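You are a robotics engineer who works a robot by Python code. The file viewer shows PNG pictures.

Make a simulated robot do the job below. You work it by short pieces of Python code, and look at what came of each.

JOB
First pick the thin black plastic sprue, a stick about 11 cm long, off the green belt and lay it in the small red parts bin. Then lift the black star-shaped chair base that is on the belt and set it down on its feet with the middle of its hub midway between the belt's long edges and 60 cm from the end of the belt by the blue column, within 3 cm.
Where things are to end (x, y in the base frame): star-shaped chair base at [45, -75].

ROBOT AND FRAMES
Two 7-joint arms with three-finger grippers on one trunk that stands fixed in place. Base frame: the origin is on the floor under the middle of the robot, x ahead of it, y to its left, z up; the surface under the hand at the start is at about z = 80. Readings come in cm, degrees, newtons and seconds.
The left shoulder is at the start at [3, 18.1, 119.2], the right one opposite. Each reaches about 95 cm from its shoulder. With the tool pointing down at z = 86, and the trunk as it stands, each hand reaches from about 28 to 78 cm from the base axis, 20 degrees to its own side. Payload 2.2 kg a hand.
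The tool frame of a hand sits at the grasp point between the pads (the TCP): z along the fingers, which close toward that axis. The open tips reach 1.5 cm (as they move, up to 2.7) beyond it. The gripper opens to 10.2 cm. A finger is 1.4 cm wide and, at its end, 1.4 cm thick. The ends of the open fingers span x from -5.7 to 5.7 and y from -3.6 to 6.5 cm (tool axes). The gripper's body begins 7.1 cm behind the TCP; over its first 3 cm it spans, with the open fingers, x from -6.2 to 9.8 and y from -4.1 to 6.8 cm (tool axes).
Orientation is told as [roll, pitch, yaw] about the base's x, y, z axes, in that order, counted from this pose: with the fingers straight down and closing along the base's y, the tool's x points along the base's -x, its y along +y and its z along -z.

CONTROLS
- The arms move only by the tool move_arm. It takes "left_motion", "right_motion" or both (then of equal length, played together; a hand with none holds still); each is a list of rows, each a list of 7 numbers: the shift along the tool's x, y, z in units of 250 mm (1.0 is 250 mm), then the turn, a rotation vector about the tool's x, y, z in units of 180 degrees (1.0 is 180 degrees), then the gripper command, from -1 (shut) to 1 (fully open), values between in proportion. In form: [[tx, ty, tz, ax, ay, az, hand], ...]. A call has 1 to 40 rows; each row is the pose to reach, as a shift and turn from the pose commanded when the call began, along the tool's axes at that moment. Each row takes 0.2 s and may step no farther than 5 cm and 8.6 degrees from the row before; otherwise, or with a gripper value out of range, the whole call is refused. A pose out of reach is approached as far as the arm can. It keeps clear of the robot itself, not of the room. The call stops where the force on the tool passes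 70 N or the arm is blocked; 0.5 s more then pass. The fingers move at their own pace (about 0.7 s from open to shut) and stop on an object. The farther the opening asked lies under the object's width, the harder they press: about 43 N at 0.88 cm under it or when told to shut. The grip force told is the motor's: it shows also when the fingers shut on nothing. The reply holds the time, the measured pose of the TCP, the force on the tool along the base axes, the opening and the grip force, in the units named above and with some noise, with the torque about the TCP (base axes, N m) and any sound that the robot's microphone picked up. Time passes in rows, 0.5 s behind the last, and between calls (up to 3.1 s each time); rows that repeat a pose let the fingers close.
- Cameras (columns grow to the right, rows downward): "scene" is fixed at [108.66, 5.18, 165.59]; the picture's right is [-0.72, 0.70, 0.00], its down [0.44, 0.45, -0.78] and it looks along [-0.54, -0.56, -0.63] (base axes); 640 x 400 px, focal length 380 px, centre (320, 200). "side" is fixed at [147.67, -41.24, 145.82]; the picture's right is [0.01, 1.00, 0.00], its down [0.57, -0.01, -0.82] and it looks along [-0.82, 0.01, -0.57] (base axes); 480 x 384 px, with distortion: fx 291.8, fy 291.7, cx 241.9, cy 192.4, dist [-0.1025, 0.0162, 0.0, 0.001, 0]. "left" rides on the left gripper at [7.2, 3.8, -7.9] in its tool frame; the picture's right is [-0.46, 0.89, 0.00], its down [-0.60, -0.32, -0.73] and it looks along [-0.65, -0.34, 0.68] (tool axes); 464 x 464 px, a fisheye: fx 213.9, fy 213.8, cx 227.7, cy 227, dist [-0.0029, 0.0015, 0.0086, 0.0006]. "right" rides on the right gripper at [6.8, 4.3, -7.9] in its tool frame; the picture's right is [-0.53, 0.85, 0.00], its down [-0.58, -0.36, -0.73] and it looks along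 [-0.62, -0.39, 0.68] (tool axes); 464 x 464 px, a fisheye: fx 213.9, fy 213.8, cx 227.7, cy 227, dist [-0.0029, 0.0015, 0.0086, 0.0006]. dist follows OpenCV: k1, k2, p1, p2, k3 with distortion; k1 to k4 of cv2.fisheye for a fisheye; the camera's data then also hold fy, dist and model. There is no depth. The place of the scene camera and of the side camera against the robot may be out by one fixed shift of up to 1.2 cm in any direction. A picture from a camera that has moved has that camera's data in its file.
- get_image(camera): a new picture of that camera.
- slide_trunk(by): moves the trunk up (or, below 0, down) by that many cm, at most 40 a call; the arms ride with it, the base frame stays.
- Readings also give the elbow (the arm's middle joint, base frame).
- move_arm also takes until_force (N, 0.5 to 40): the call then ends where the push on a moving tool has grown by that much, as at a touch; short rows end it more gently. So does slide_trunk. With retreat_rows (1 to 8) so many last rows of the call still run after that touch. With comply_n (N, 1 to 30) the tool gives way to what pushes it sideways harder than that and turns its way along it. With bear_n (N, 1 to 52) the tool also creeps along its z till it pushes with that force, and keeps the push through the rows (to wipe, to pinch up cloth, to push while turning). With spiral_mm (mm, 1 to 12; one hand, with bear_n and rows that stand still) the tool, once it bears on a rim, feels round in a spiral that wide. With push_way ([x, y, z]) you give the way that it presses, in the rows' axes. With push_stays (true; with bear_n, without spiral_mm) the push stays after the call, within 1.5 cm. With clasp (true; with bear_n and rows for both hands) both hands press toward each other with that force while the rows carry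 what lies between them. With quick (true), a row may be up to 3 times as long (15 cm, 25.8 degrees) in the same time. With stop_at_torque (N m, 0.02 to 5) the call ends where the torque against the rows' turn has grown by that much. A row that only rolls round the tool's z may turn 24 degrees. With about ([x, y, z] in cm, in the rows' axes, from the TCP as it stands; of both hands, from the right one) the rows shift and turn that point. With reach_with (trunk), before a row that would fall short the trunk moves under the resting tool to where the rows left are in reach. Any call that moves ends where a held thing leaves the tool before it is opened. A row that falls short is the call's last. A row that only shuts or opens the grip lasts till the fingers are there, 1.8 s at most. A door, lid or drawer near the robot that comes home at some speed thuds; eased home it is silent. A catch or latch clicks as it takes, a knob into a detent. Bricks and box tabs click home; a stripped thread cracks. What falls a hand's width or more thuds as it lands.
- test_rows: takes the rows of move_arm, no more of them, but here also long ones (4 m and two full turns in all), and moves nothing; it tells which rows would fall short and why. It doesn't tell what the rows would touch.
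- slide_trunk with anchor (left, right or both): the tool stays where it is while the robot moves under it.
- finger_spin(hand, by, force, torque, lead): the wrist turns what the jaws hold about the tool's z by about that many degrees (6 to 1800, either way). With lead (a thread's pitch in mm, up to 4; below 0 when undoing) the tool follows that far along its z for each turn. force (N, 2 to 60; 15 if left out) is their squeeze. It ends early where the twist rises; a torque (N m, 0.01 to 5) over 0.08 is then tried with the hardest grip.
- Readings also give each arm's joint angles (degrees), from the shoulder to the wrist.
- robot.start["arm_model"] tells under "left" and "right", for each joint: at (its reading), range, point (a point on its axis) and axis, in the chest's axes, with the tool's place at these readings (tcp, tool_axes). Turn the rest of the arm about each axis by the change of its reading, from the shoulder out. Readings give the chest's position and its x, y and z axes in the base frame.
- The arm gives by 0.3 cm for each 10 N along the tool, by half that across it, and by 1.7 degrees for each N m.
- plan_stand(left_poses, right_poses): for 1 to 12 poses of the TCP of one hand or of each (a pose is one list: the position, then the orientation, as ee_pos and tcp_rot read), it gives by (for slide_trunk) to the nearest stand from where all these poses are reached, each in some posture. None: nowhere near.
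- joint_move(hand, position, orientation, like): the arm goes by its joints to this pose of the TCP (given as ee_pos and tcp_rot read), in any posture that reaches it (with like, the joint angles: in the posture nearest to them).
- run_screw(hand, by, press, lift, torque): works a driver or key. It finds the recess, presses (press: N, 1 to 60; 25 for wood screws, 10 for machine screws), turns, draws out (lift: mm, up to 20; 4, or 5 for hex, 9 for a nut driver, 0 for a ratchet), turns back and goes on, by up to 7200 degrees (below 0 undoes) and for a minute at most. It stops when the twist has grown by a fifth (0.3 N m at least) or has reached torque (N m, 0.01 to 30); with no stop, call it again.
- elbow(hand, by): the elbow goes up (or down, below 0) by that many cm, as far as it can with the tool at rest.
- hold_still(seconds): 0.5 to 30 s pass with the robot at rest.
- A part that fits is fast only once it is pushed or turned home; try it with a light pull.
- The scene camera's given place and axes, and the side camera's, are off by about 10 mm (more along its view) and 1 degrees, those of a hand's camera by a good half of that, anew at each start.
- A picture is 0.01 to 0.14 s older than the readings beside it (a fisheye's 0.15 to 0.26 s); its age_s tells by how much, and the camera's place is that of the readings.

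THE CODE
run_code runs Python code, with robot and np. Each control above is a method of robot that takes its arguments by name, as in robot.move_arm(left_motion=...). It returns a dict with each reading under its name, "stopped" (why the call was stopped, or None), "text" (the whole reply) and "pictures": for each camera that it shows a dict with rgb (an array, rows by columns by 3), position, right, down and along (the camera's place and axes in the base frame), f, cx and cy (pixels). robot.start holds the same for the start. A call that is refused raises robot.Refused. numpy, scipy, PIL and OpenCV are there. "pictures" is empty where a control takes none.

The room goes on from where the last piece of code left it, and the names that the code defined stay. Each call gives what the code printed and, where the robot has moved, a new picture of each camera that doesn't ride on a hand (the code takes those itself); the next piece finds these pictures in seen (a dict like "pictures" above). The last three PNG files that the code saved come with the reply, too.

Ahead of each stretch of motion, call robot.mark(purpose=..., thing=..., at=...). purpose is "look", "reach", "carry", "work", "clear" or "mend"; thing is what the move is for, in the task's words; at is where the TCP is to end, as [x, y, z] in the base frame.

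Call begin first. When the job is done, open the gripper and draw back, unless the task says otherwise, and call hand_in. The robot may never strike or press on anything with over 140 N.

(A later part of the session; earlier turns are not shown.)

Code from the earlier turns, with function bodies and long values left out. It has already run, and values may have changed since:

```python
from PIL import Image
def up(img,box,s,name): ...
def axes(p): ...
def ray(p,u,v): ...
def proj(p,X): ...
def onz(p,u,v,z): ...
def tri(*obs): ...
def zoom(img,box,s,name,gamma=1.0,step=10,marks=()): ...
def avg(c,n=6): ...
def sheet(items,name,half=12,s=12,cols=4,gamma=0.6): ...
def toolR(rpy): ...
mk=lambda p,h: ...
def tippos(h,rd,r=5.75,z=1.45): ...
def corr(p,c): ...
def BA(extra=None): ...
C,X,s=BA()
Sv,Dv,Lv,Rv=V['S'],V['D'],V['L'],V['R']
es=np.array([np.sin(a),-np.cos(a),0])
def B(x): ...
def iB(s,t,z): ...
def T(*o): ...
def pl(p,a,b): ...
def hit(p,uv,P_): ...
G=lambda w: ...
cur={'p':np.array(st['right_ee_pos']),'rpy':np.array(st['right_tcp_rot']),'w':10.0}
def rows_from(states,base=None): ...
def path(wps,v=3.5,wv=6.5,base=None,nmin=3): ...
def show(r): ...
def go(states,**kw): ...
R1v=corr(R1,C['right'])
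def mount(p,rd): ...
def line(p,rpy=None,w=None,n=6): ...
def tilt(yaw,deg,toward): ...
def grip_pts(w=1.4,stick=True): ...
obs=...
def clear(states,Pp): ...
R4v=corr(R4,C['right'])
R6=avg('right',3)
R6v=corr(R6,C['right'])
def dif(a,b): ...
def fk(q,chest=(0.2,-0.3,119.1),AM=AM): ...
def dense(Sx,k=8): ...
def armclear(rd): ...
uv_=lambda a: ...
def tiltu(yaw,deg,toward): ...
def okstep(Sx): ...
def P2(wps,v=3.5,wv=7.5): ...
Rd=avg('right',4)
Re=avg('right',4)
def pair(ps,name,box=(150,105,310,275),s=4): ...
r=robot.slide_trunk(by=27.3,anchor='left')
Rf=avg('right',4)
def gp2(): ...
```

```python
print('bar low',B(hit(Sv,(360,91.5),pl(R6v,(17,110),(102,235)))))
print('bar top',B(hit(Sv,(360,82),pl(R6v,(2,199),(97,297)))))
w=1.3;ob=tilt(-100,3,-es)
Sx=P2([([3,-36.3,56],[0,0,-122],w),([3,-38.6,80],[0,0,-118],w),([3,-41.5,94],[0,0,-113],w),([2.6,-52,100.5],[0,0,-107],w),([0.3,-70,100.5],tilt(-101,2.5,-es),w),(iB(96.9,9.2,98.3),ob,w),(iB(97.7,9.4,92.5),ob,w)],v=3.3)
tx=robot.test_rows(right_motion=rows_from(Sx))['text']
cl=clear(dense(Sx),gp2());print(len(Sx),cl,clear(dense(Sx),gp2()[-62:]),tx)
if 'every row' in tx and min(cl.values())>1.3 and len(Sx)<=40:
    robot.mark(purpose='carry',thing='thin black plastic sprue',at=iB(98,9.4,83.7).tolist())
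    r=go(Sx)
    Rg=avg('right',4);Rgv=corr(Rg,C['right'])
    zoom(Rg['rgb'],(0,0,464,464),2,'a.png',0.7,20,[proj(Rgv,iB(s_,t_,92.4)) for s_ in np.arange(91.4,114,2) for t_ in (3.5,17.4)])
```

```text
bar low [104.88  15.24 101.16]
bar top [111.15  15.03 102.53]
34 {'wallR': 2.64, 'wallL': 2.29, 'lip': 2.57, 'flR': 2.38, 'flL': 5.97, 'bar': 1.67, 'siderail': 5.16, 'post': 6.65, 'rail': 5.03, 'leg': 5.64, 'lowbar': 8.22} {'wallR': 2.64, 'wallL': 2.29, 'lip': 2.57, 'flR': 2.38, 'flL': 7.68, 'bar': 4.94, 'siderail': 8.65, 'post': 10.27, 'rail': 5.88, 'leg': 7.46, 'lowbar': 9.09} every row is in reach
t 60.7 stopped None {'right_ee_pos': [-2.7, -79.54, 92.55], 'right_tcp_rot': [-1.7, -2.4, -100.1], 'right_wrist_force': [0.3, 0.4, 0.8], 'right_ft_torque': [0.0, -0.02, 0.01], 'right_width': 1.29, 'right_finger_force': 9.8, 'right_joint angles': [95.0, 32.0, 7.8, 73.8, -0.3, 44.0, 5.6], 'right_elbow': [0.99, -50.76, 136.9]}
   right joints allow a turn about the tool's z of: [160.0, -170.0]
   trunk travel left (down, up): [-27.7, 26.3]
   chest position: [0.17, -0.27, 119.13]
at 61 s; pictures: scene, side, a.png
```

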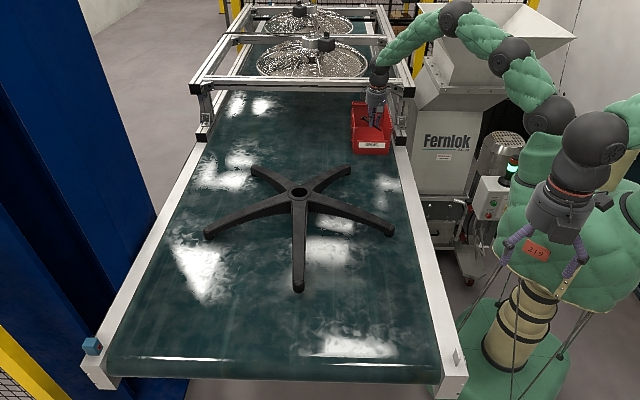

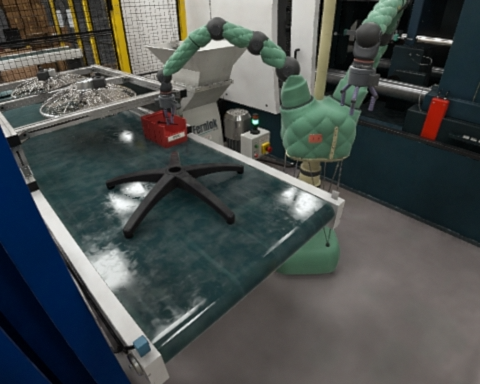

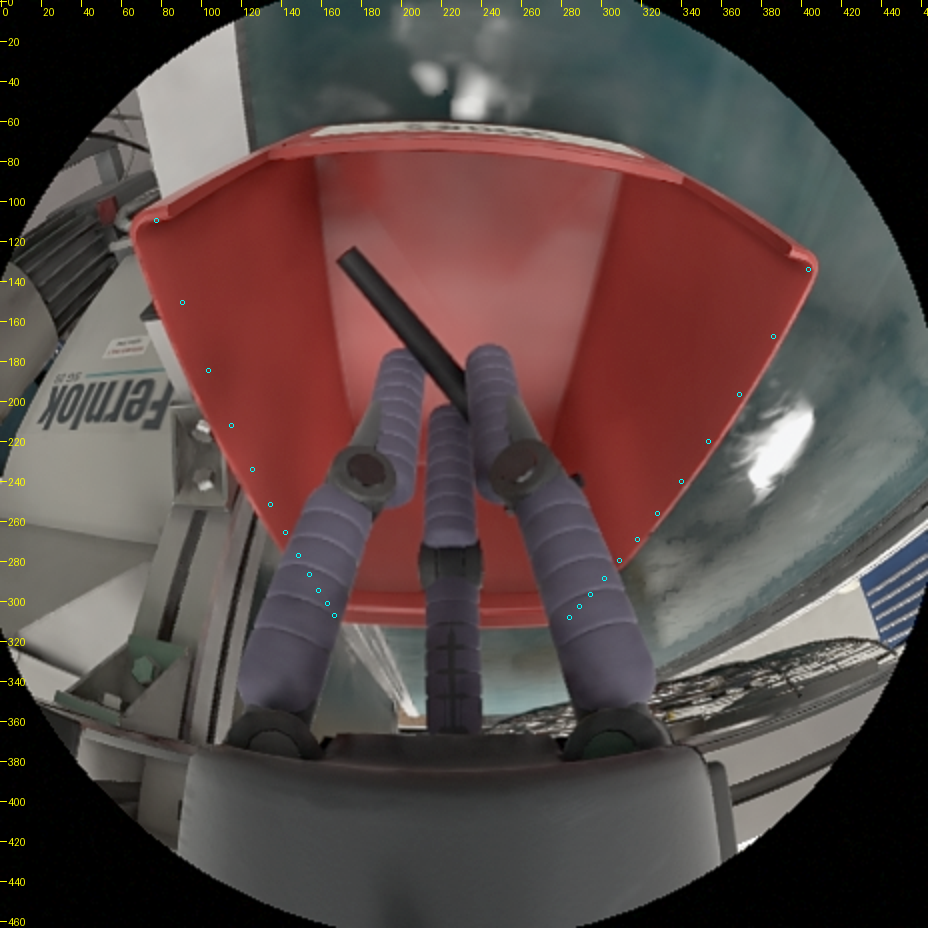

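```python
a1=np.r_[cur['p'],cur['rpy'],w];a2=np.r_[iB(98.1,9.3,89.5),tilt(-100,3,-es),w];a3=np.r_[iB(98.1,9.3,83.55),tilt(-100,1.5,-es),w]
Sx=np.vstack([np.linspace(a1,a2,7)[1:],np.linspace(a2,a3,13)[1:]])
print(clear(dense(Sx),gp2()),robot.test_rows(right_motion=rows_from(Sx))['text'])
r=go(Sx,until_force=2)
Rh=avg('right',4);Rhv=corr(Rh,C['right'])
zoom(Rh['rgb'],(0,0,464,464),2,'a.png',0.6,20,[proj(Rhv,iB(s_,t_,80.6)) for s_ in np.arange(94,114.1,4) for t_ in (3.75,17.2)])
```

```text
{'wallR': 1.57, 'wallL': 1.26, 'lip': 1.43, 'flR': 2.62, 'flL': 5.13, 'bar': 1.44, 'siderail': 5.47, 'post': 6.29, 'rail': 6.19, 'leg': 30.17, 'lowbar': 41.16} every row is in reach
t 64.9 stopped None {'right_ee_pos': [-3.01, -79.52, 83.72], 'right_tcp_rot': [-1.1, -1.2, -99.7], 'right_wrist_force': [0.0, -0.1, 0.3], 'right_ft_torque': [0.01, -0.05, -0.02], 'right_width': 1.29, 'right_finger_force': 10.3, 'right_joint angles': [95.3, 41.9, 9.4, 67.6, 1.3, 39.9, 3.8], 'right_elbow': [0.17, -53.44, 130.36]}
   right joints allow a turn about the tool's z of: [170.0, -170.0]
   trunk travel left (down, up): [-27.7, 26.3]
   chest position: [0.17, -0.28, 119.13]
at 65 s; pictures: scene, side, a.png
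```

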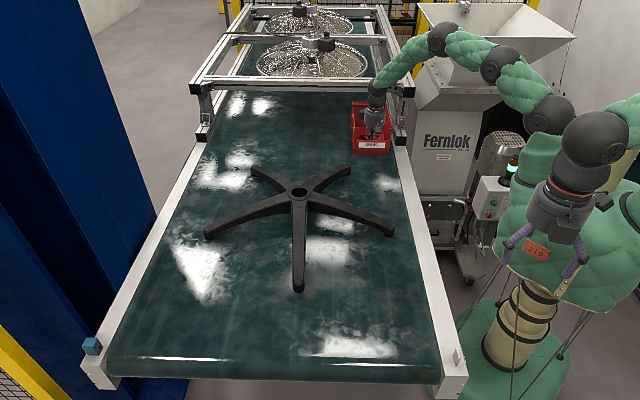

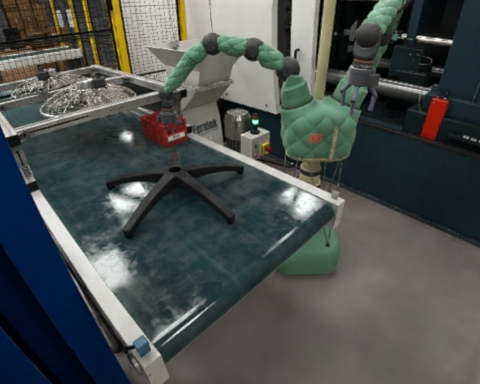

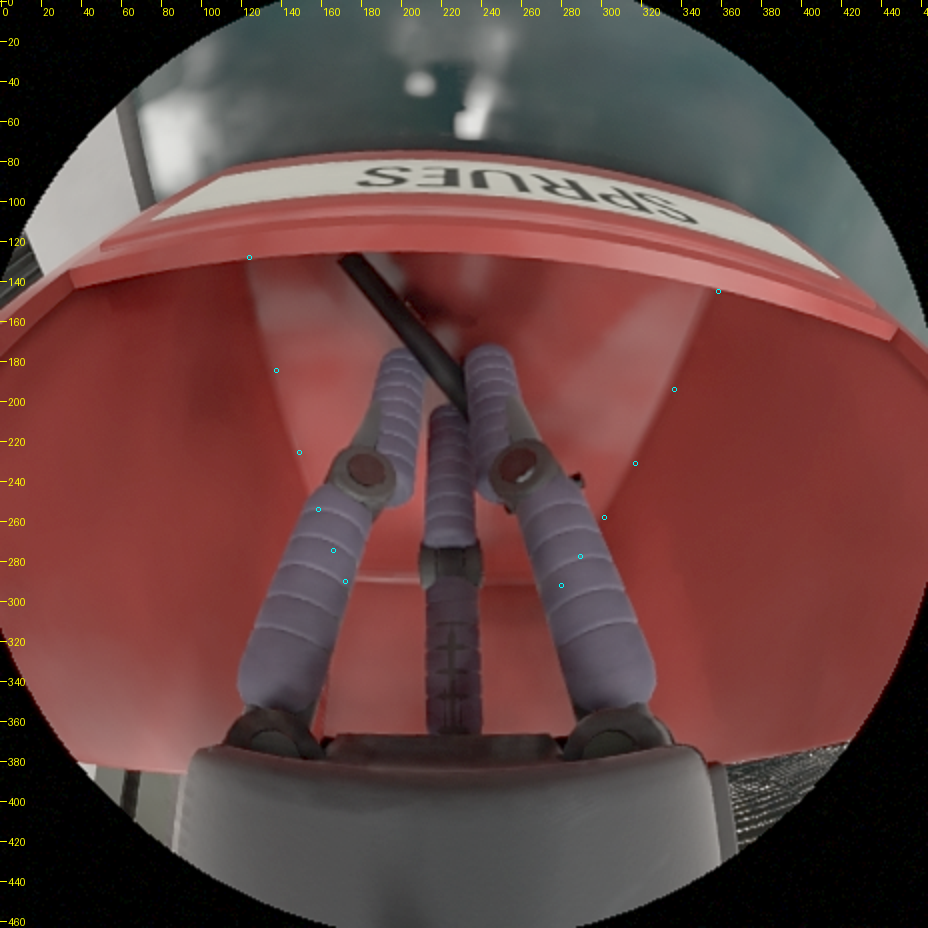

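```python
pl_=iB(98.1,9.3,83.2)
r=go(line(pl_,n=2),until_force=2)
robot.mark(purpose='clear',thing='thin black plastic sprue',at=iB(95.5,9.4,96).tolist())
a_=np.r_[cur['p'],cur['rpy'],3.0];cur['w']=3.0
Sx=np.vstack([a_,a_,P2([(iB(97.7,9.3,88),tilt(-100,3,-es),3),(iB(95.5,9.4,96),tilt(-98,2,-es),3.2)],v=3)])
print(clear(dense(Sx),grip_pts(3.2,False)))
r=go(Sx)
Ri=avg('right',3)
zoom(Ri['rgb'],(0,0,464,464),2,'a.png',0.7,20)
```

```text
t 65.7 stopped None {'right_ee_pos': [-2.94, -79.63, 83.47], 'right_tcp_rot': [-1.1, -1.2, -99.7], 'right_wrist_force': [-0.6, -1.4, 0.2], 'right_ft_torque': [0.01, 0.02, -0.01], 'right_width': 1.29, 'right_finger_force': 9.8, 'right_joint angles': [95.3, 42.2, 9.5, 67.5, 1.3, 39.6, 3.8], 'right_elbow': [0.08, -53.45, 130.11]}
   right joints allow a turn about the tool's z of: [170.0, -170.0]
   trunk travel left (down, up): [-27.7, 26.3]
   chest position: [0.17, -0.28, 119.13]
{'wallR': 1.56, 'wallL': 1.26, 'lip': 2.91, 'flR': 3.11, 'flL': 4.58, 'bar': 1.45, 'siderail': 5.47, 'post': 6.29, 'rail': 6.28, 'leg': 30.16, 'lowbar': 40.97}
t 68.7 stopped None {'right_ee_pos': [-1.19, -77.6, 96.05], 'right_tcp_rot': [-1.2, -1.6, -97.8], 'right_wrist_force': [0.2, -0.3, 0.3], 'right_ft_torque': [0.02, -0.02, -0.01], 'right_width': 2.82, 'right_finger_force': 0.1, 'right_joint angles': [94.0, 25.7, 9.0, 78.2, 0.2, 45.4, 3.9], 'right_elbow': [1.72, -49.12, 140.02]}
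   right joints allow a turn about the tool's z of: [160.0, -170.0]
   trunk travel left (down, up): [-27.7, 26.3]
   chest position: [0.18, -0.24, 119.13]
at 69 s; pictures: scene, side, a.png
```

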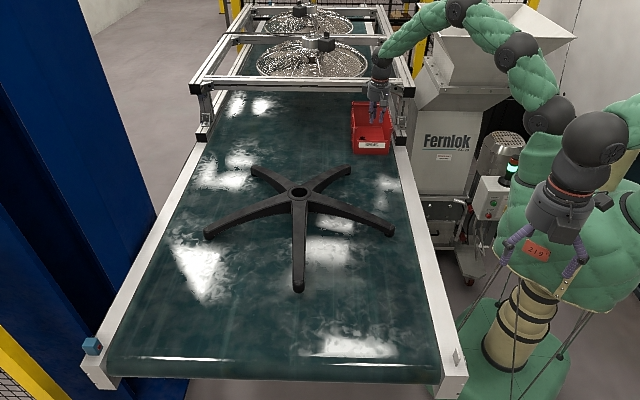

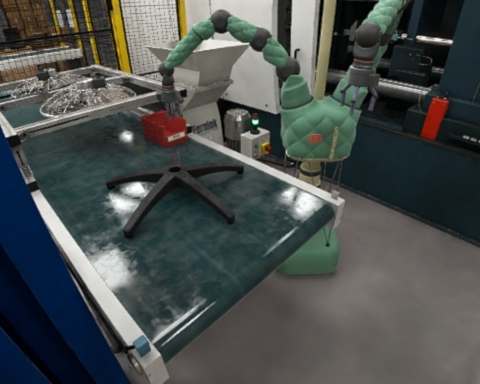

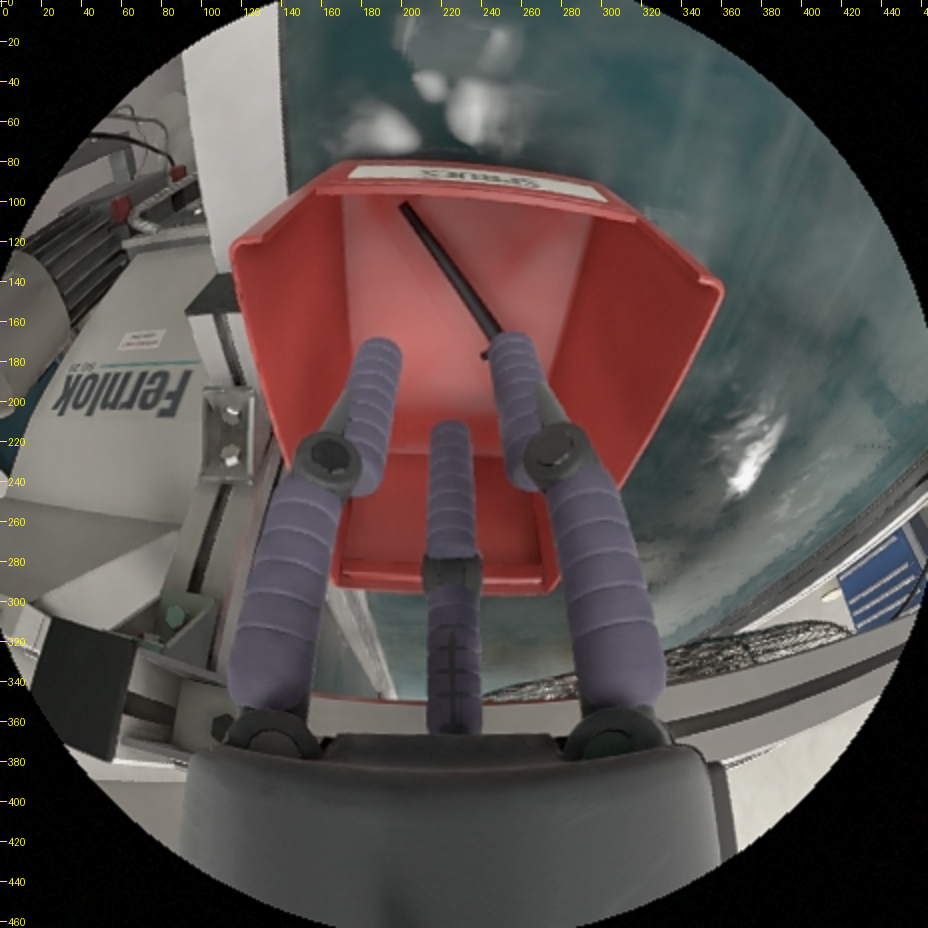

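```python
hub=X['hub'].copy();pg=hub+5.0*uv_(120);pg[2]=95.5
Sx=P2([(iB(87,11.5,99.5),[0,0,-86],4),(np.r_[(pg+[-5,-1.5,0])[:2],99],[0,0,-34],7.6),(pg,[0,0,-30],7.8)],v=4)
tx=robot.test_rows(right_motion=rows_from(Sx))['text']
print(len(Sx),clear(dense(Sx),grip_pts(4,False)),tx)
if 'every row' in tx:
    robot.mark(purpose='reach',thing='black star-shaped chair base',at=[float(pg[0]),float(pg[1]),88.8])
    r=go(Sx)
    Rj=avg('right',5);Rjv=corr(Rj,C['right'])
    zoom(Rj['rgb'],(90,20,360,290),4,'a.png',0.55,10,[proj(Rjv,hub+2.37*uv_(a)) for a in range(0,360,30)]+[proj(Rjv,np.r_[x[:2],89.5]) for x in tippos('right',r,r['right_width']/2+.8,2.7)])
```

```text
15 {'wallR': 2.82, 'wallL': 4.34, 'lip': 6.65, 'flR': 2.57, 'flL': 3.71, 'bar': 4.55, 'siderail': 6.51, 'post': 8.71, 'rail': 14.59, 'leg': 31.62, 'lowbar': 54.26} every row is in reach
t 72.1 stopped None {'right_ee_pos': [45.58, -62.69, 95.76], 'right_tcp_rot': [-0.3, -0.1, -29.7], 'right_wrist_force': [-0.2, 0.2, 1.3], 'right_ft_torque': [0.01, 0.02, 0.01], 'right_width': 7.45, 'right_finger_force': 0.0, 'right_joint angles': [44.5, 34.4, 10.3, 70.3, -18.5, 51.9, -5.0], 'right_elbow': [21.71, -44.38, 137.24]}
   right joints allow a turn about the tool's z of: [170.0, -160.0]
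   trunk travel left (down, up): [-27.7, 26.3]
   chest position: [0.31, -0.3, 119.15]
at 72 s; pictures: scene, side, a.png
```

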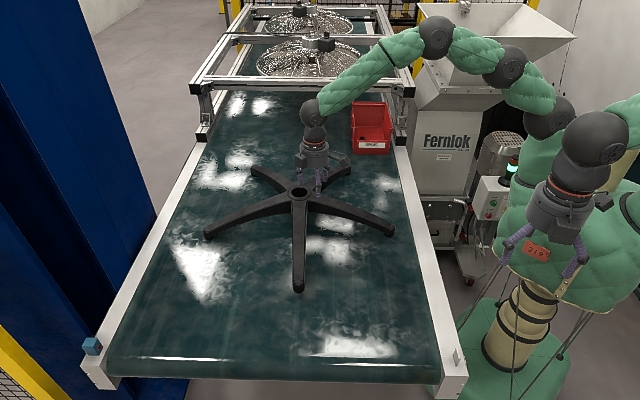

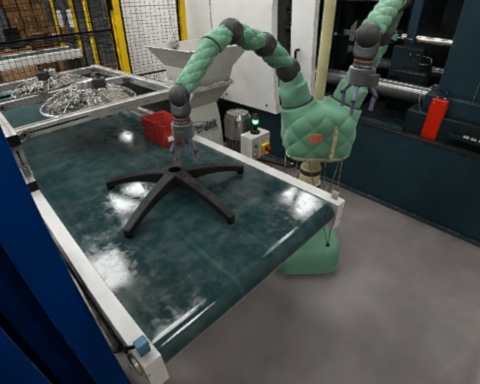

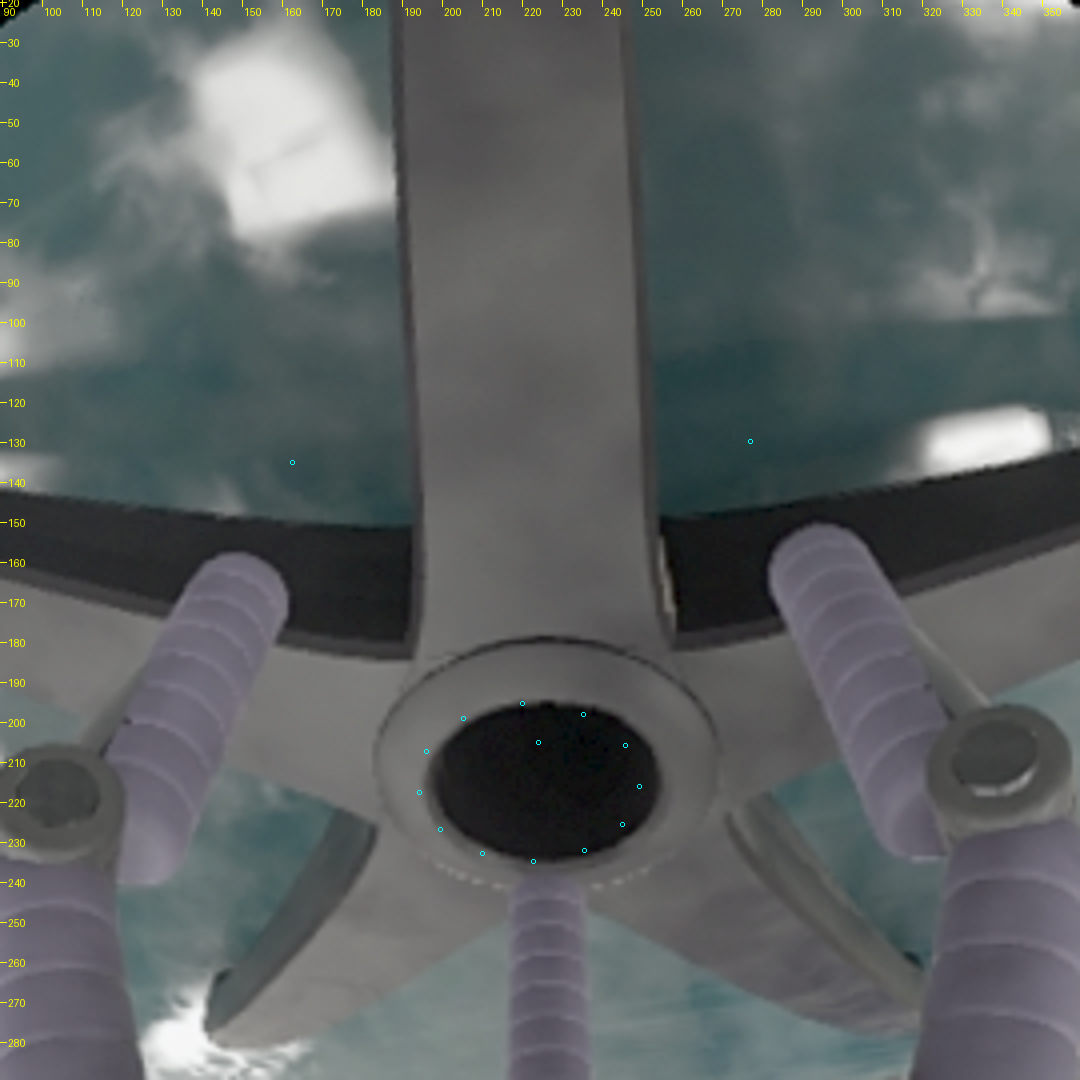

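```python
bp=np.array([onz(Rjv,u,v,90.2) for u,v in [(197,216),(255,213.5),(225,194.7),(226,234.7),(205,201),(246,200),(205,229),(246,228)]])
A_=np.c_[2*bp[:,:2],np.ones(len(bp))];sol=np.linalg.lstsq(A_,(bp[:,:2]**2).sum(1),rcond=None)[0];hc=np.r_[sol[:2],90.2];print(hc,np.sqrt(sol[2]+sol[:2]@sol[:2]))
ex,ey=uv_(120),uv_(210)
H=lambda x:np.array([(x-hc)@ex,(x-hc)@ey,x[2]])
for (u1,u2,v),z in [((191,258,178),89.4),((192.7,254.3,145),89.0),((191,252.5,115),88.7),((187.7,249.3,55),88)]:
    print(H(onz(Rjv,u1,v+1,z)),H(onz(Rjv,u2,v-1,z)))
# TCP as implied by this picture's camera pose
Rm=toolR(cur['rpy']);tc=Rj['position']-toolR(r['right_tcp_rot'])@[6.8,4.3,-7.9];print('tcp',H(tc),H(np.array(r['right_ee_pos'])),H(cur['p']))
for u,v in [(149.5,166.5),(294,160),(226,242)]: print('tip',H(onz(Rjv,u,v,tc[2]-2.25)))
```

```text
[ 48.3  -67.16  90.2 ] 2.443852026096465
[ 3.48  2.59 89.4 ] [ 3.46 -2.65 89.4 ]
[ 6.16  2.16 89.  ] [ 6.14 -2.3  89.  ]
[ 8.4   2.06 88.7 ] [ 8.36 -2.15 88.7 ]
[12.63  1.97 88.  ] [12.55 -1.98 88.  ]
tcp [ 5.14 -0.11 95.6 ] [ 5.23  0.12 95.76] [ 5.01  0.35 95.5 ]
tip [ 7.23  3.92 93.35]
tip [ 7.3  -3.96 93.35]
tip [ 0.46 -0.05 93.35]
at 72 s; pictures: none, as the robot has not moved
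```

```python
gz=cur['p']+0.12*ex;gz[2]=88.7
r=go(np.vstack([line(gz,w=7.0,n=14)]),until_force=6)
if not r['stopped']:
    r=go(line(gz,w=0,n=1).repeat(2,0))
rg=r
Rk=avg('right',4);Rkv=corr(Rk,C['right'])
zoom(Rk['rgb'],(60,60,400,380),3,'a.png',0.55,20)
```

```text
t 75.4 stopped None {'right_ee_pos': [45.46, -62.65, 88.82], 'right_tcp_rot': [-0.1, 0.2, -29.8], 'right_wrist_force': [0.5, -0.3, 0.2], 'right_ft_torque': [-0.01, -0.02, -0.02], 'right_width': 6.86, 'right_finger_force': 0.0, 'right_joint angles': [46.2, 40.2, 12.3, 67.9, -19.4, 46.4, -4.6], 'right_elbow': [23.13, -45.62, 133.14]}
   right joints allow a turn about the tool's z of: [170.0, -160.0]
   trunk travel left (down, up): [-27.7, 26.3]
   chest position: [0.3, -0.3, 119.15]
t 76.8 stopped None {'right_ee_pos': [45.45, -62.45, 89.08], 'right_tcp_rot': [-0.1, 0.2, -29.8], 'right_wrist_force': [-1.5, 0.0, 1.4], 'right_mean force': [-0.18, 0.51, 0.43], 'right_ft_torque': [-0.1, 0.21, -0.23], 'right_width': 5.69, 'right_finger_force': 42.9, 'right_joint angles': [46.2, 40.1, 12.4, 68.0, -19.4, 46.4, -4.5], 'right_elbow': [23.13, -45.62, 133.14]}
   right joints allow a turn about the tool's z of: [170.0, -160.0]
   trunk travel left (down, up): [-27.7, 26.3]
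   chest position: [0.28, -0.27, 119.15]
at 77 s; pictures: scene, side, a.png
```

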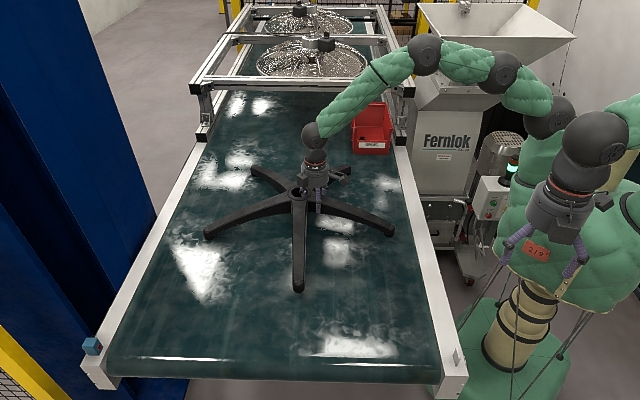

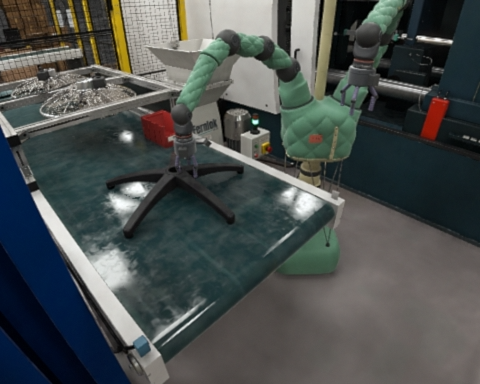

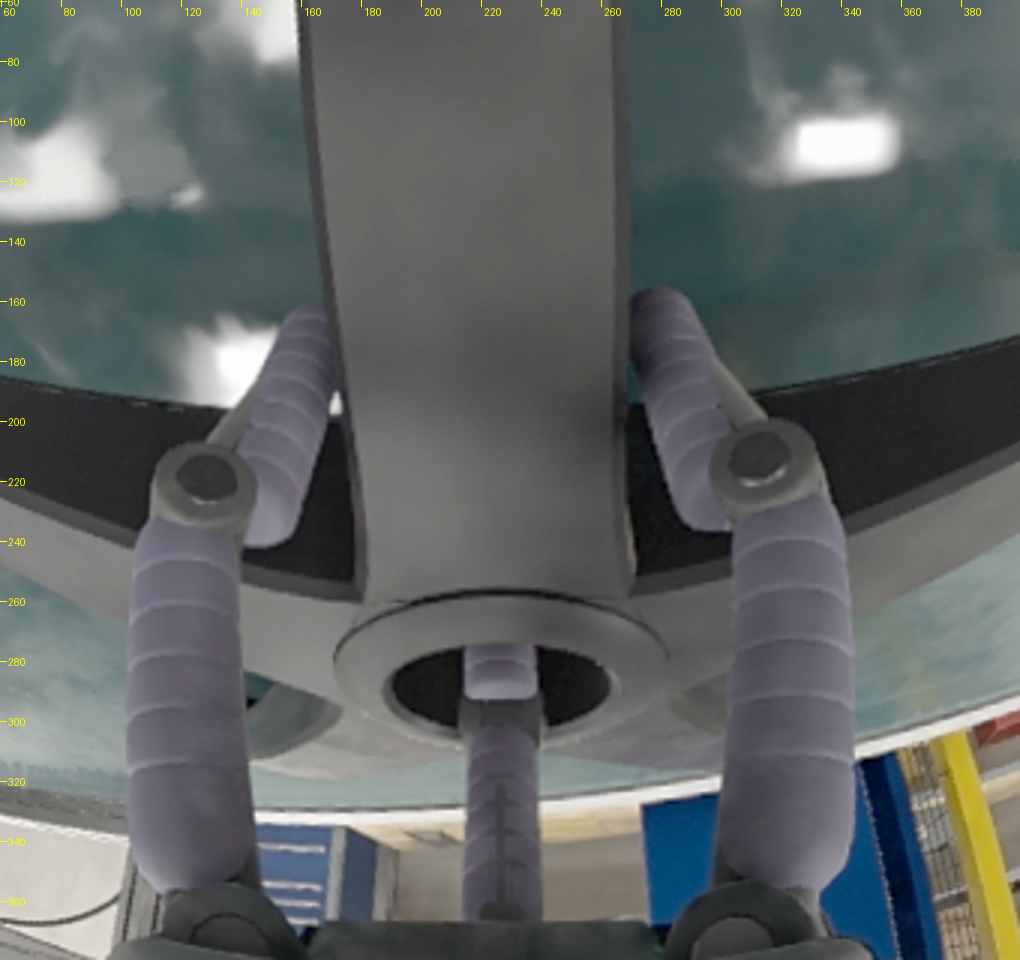

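```python
tgt=np.array([45,-75,0.]);dl=np.r_[(tgt-hc)[:2],0];print(dl)
robot.mark(purpose='carry',thing='black star-shaped chair base',at=(gz+dl).tolist())
r=go(P2([(gz+[0,0,6.5],cur['rpy'],0)],v=1.2))
Rl=avg('right',3);Sl=avg('scene',3);Dl=avg('side',3)
zoom(Rl['rgb'],(60,60,400,380),3,'a.png',0.55,20)
zoom(Dl['rgb'],(90,100,260,250),6,'c.png',0.6)
```

```text
[-3.3  -7.84  0.  ]
t 79.0 stopped None {'right_ee_pos': [45.26, -62.46, 95.22], 'right_tcp_rot': [0.1, 0.5, -29.8], 'right_wrist_force': [0.8, -0.1, -14.5], 'right_ft_torque': [0.73, 0.37, 0.02], 'right_width': 5.69, 'right_finger_force': 42.8, 'right_joint angles': [44.6, 33.9, 11.0, 70.7, -18.3, 51.6, -5.0], 'right_elbow': [21.76, -44.63, 137.06]}
   right joints allow a turn about the tool's z of: [170.0, -160.0]
   trunk travel left (down, up): [-27.7, 26.3]
   chest position: [0.47, -0.35, 119.09]
at 79 s; pictures: scene, side, a.png, c.png
```

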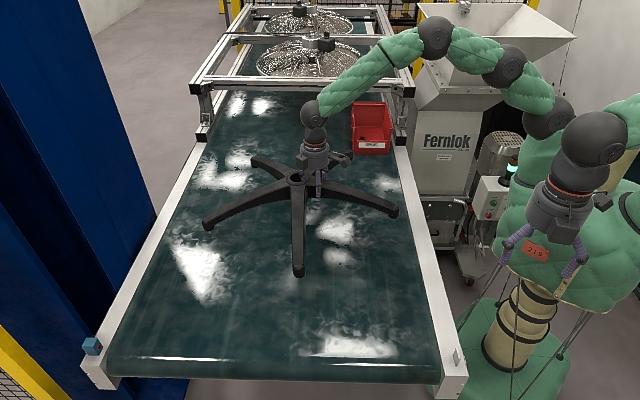

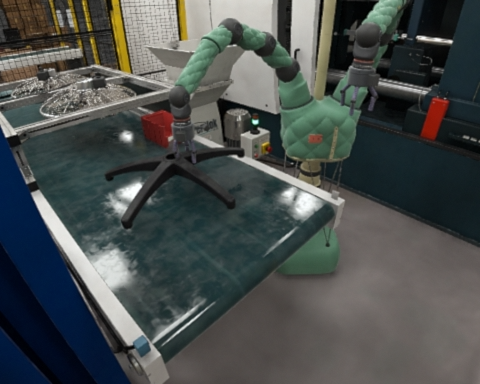

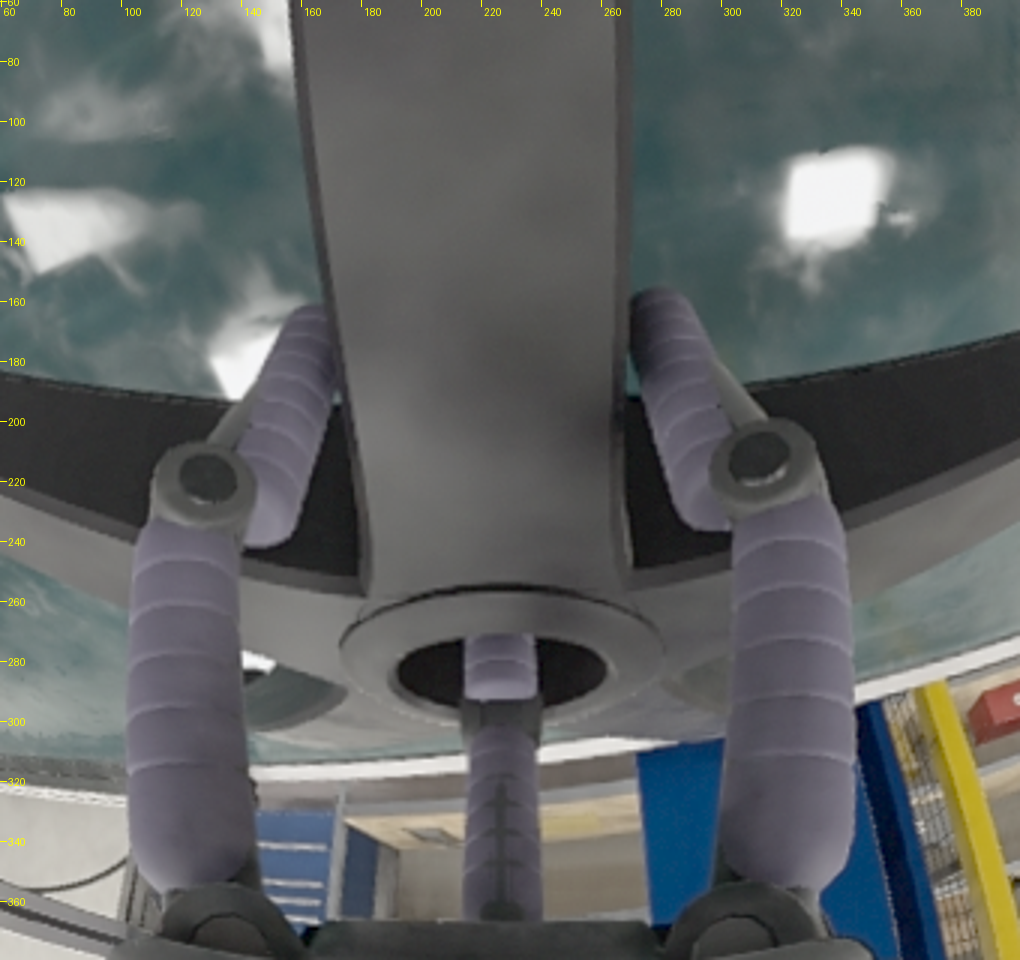

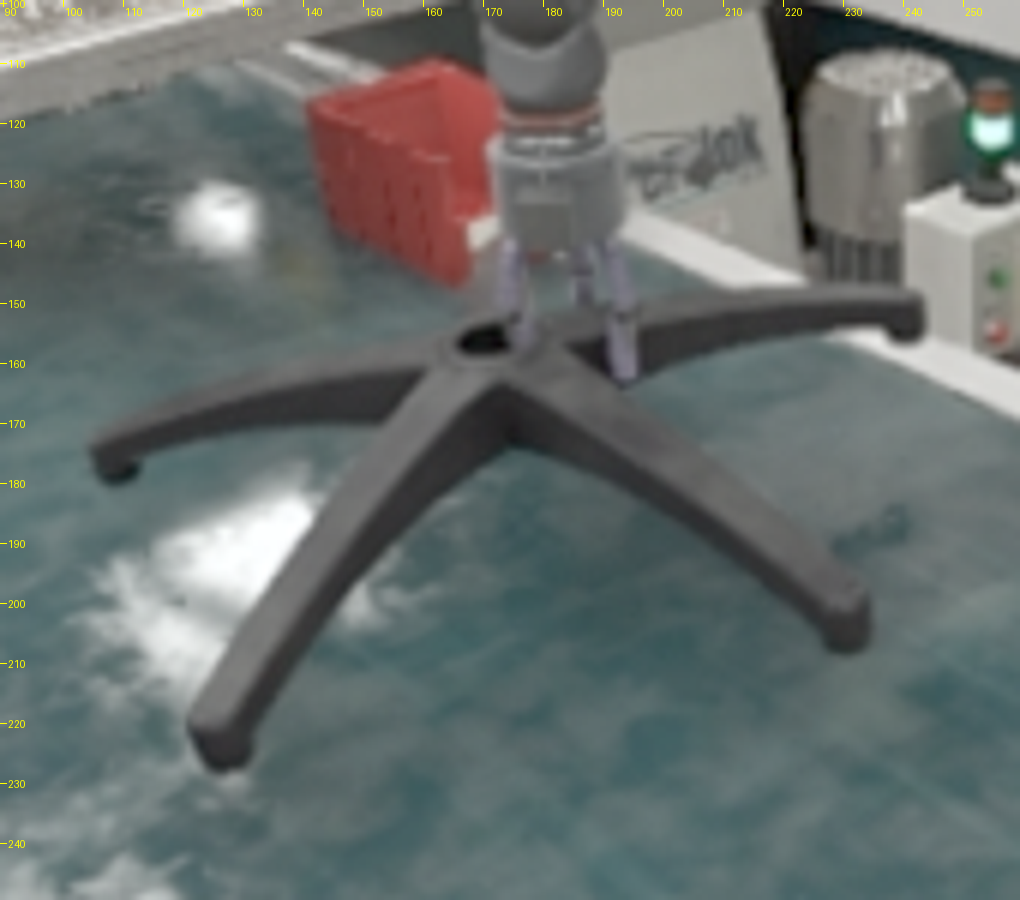

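```python
ol=tilt(-30,3.8,ex);pe=gz+dl+0.15*ex
Sx=P2([(gz+dl*.55+[0,0,6.8],tilt(-30,3,ex),0),(pe+[0,0,4.2],ol,0),(pe+[0,0,2.2],ol,0)],v=1.5)
tx=robot.test_rows(right_motion=rows_from(np.vstack([Sx,np.r_[pe,ol,0]])))['text'];print(tx)
if 'every row' in tx:
    r=go(Sx)
    if not r['stopped']:
        r=go(line(pe+[0,0,-0.5],n=9),until_force=12)
    Rm_=avg('right',3);Sm=avg('scene',3);Dm=avg('side',3)
    zoom(Rm_['rgb'],(60,60,400,380),3,'a.png',0.55,20)
    zoom(Dm['rgb'],(70,100,250,250),6,'c.png',0.6,10,[proj(Dv,[45,-75,90.2])])
```

```text
every row is in reach
t 82.1 stopped None {'right_ee_pos': [42.18, -70.22, 91.17], 'right_tcp_rot': [-1.9, -3.2, -29.8], 'right_wrist_force': [0.8, 0.1, -15.1], 'right_ft_torque': [0.74, 0.42, -0.04], 'right_width': 5.69, 'right_finger_force': 43.3, 'right_joint angles': [52.2, 40.2, 9.9, 63.7, -17.2, 47.2, -13.0], 'right_elbow': [20.54, -47.5, 133.4]}
   right joints allow a turn about the tool's z of: [180.0, -160.0]
   trunk travel left (down, up): [-27.7, 26.3]
   chest position: [0.36, -0.46, 119.12]
t 84.2 stopped None {'right_ee_pos': [42.16, -70.37, 88.97], 'right_tcp_rot': [-2.1, -3.5, -29.9], 'right_wrist_force': [-1.5, 2.5, -5.1], 'right_ft_torque': [0.13, 1.13, -0.35], 'right_width': 5.69, 'right_finger_force': 42.6, 'right_joint angles': [52.7, 42.4, 10.4, 62.5, -17.5, 45.5, -12.8], 'right_elbow': [21.03, -47.95, 131.89]}
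   right joints allow a turn about the tool's z of: [180.0, -160.0]
   trunk travel left (down, up): [-27.7, 26.3]
   chest position: [0.42, -0.21, 119.2]
at 84 s; pictures: scene, side, a.png, c.png
```

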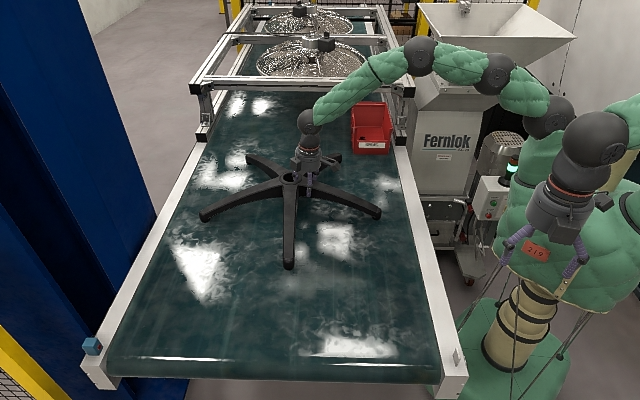

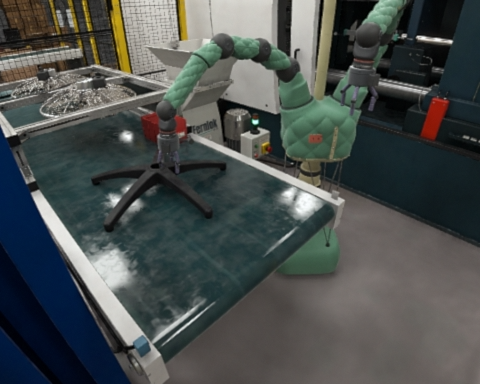

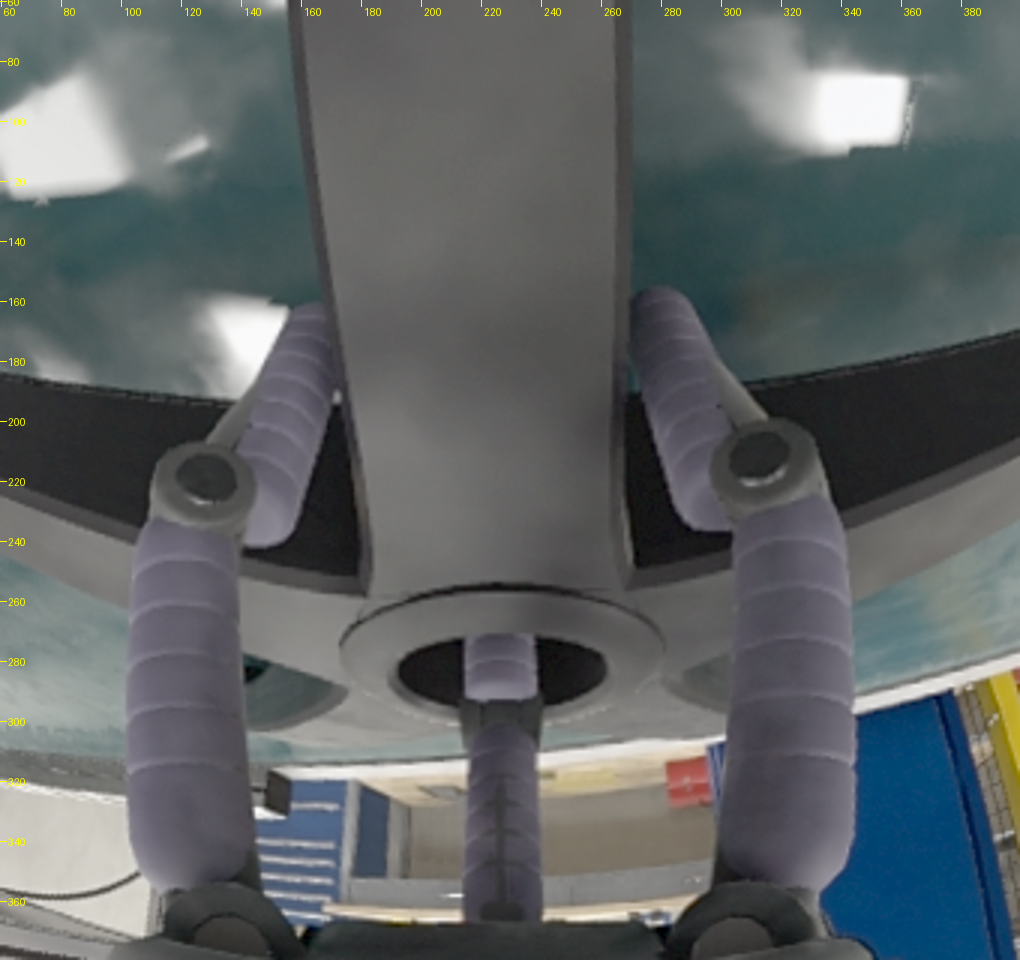

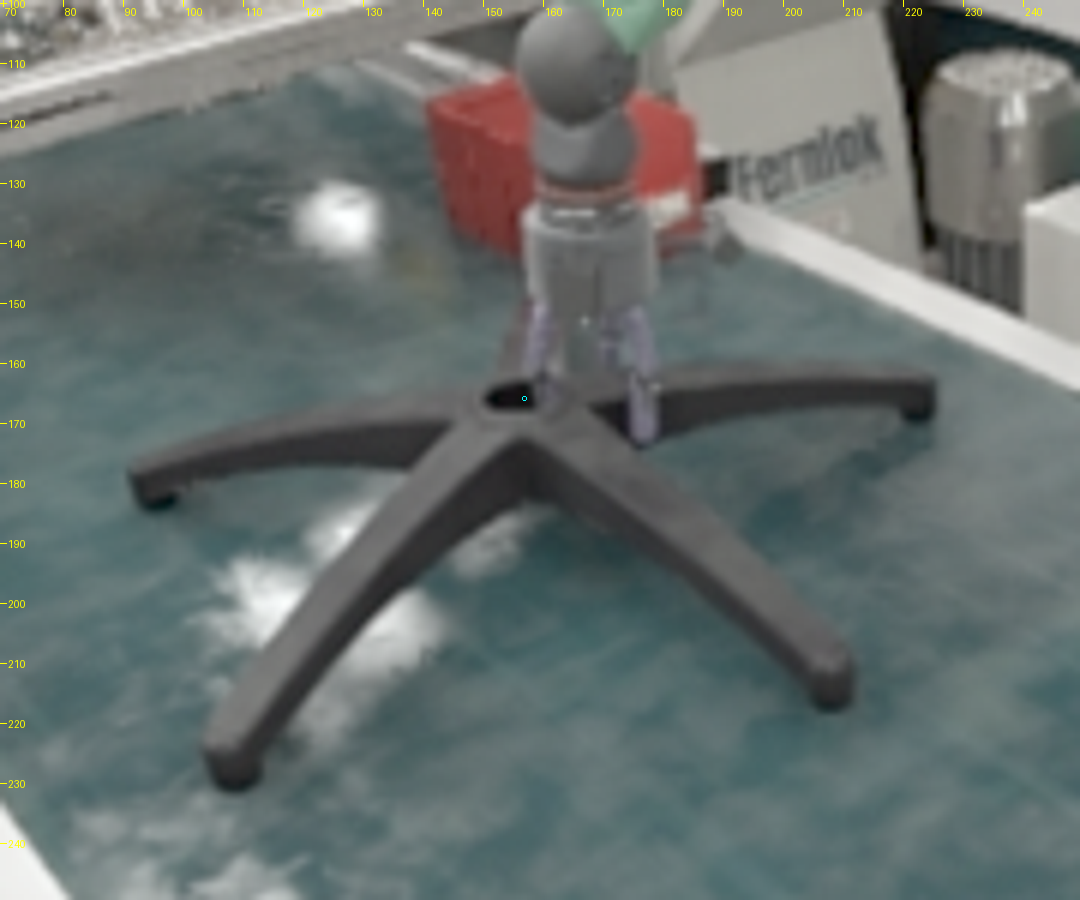

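```python
pend=np.array([36,-60,110.])
robot.mark(purpose='clear',thing='black star-shaped chair base',at=pend.tolist())
p0=cur['p']+[0,0,-0.15];a_=np.r_[p0,cur['rpy'],7.6]
base=dict(cur);cur.update(p=p0,w=7.6)
up_=P2([(p0+[0,0,7.5],tilt(-30,3,ex),7.6),(pend,[0,0,-30],10.2)],v=3)
cur.update(base)
Sx=np.vstack([a_,a_,a_,up_]);print(Sx[:,[0,1,2,6]])
r=go(Sx)
Sn,Dn,Rn=avg('scene'),avg('side'),avg('right',3);Rnv=corr(Rn,C['right'])
def dark(p,pv,guess,rad):
    u,v=proj(pv,guess);g=p['rgb'].astype(float).mean(2);yy,xx=np.mgrid[:g.shape[0],:g.shape[1]]
    m=(np.hypot(xx-u,(yy-v)*1.5)<rad);th=(g[m].min()+np.percentile(g[m],85))/2;m&=g<th
    return xx[m].mean(),yy[m].mean()
ob_=[(pv,*dark(p,pv,[45,-75,90.2],rad)) for p,pv,rad in[(Sn,Sv,10),(Dn,Dv,8),(Rn,Rnv,20)]]
print([o[1:] for o in ob_],T(*ob_))
# belt edges and end in belt coordinates
print('edges',B(onz(Sv,112,350,80)),B(onz(Sv,437,358,80)),'end',B(onz(Sv,280,379.5,77)),B(onz(Lv,215,175,77)))
zoom(Sn['rgb'],(180,85,420,290),5,'a.png',0.6,10,[proj(Sv,[45,-75,90.2])])
zoom(Rn['rgb'],(0,0,464,464),2,'b.png',0.6,20,[proj(Rnv,[45,-75,90.2])])
```

```text
[[ 42.06 -70.6   88.05   7.6 ]
 [ 42.06 -70.6   88.05   7.6 ]
 [ 42.06 -70.6   88.05   7.6 ]
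 [ 42.06 -70.6   89.09   7.6 ]
 [ 42.06 -70.6   91.14   7.6 ]
 [ 42.06 -70.6   94.06   7.6 ]
 [ 42.03 -70.54  96.7    7.62]
 [ 41.69 -69.95  99.22   7.76]
 [ 41.04 -68.81 101.65   8.04]
 [ 40.1  -67.17 103.96   8.44]
 [ 38.92 -65.12 106.14   8.95]
 [ 37.54 -62.7  108.16   9.54]
 [ 36.53 -60.93 109.41   9.97]
 [ 36.   -60.   110.    10.2 ]]
t 88.3 stopped None {'right_ee_pos': [35.91, -59.69, 110.2], 'right_tcp_rot': [-0.2, 0.0, -29.6], 'right_wrist_force': [0.1, -0.4, 0.2], 'right_ft_torque': [0.01, -0.03, 0.01], 'right_width': 10.0, 'right_finger_force': 0.2, 'right_joint angles': [46.1, 9.1, 11.2, 88.0, -16.5, 57.9, -9.3], 'right_elbow': [11.88, -38.81, 148.64]}
   right joints allow a turn about the tool's z of: [180.0, -160.0]
   trunk travel left (down, up): [-27.7, 26.3]
   chest position: [0.22, -0.17, 118.99]
[(np.float64(290.10377358490564), np.float64(177.14150943396226)), (np.float64(156.25), np.float64(165.55769230769232)), (np.float64(228.69130434782608), np.float64(209.35434782608695))] (array([ 44.99, -75.19,  90.29]), array([60.63, 39.92, 90.29]), [0.04, 0.08, 0.11])
edges [ 3.91 77.85 80.  ] [ 4.35  0.75 80.  ] end [-0.43 37.35 77.  ] [ 1.2  11.57 77.  ]
at 88 s; pictures: scene, side, a.png, b.png
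```

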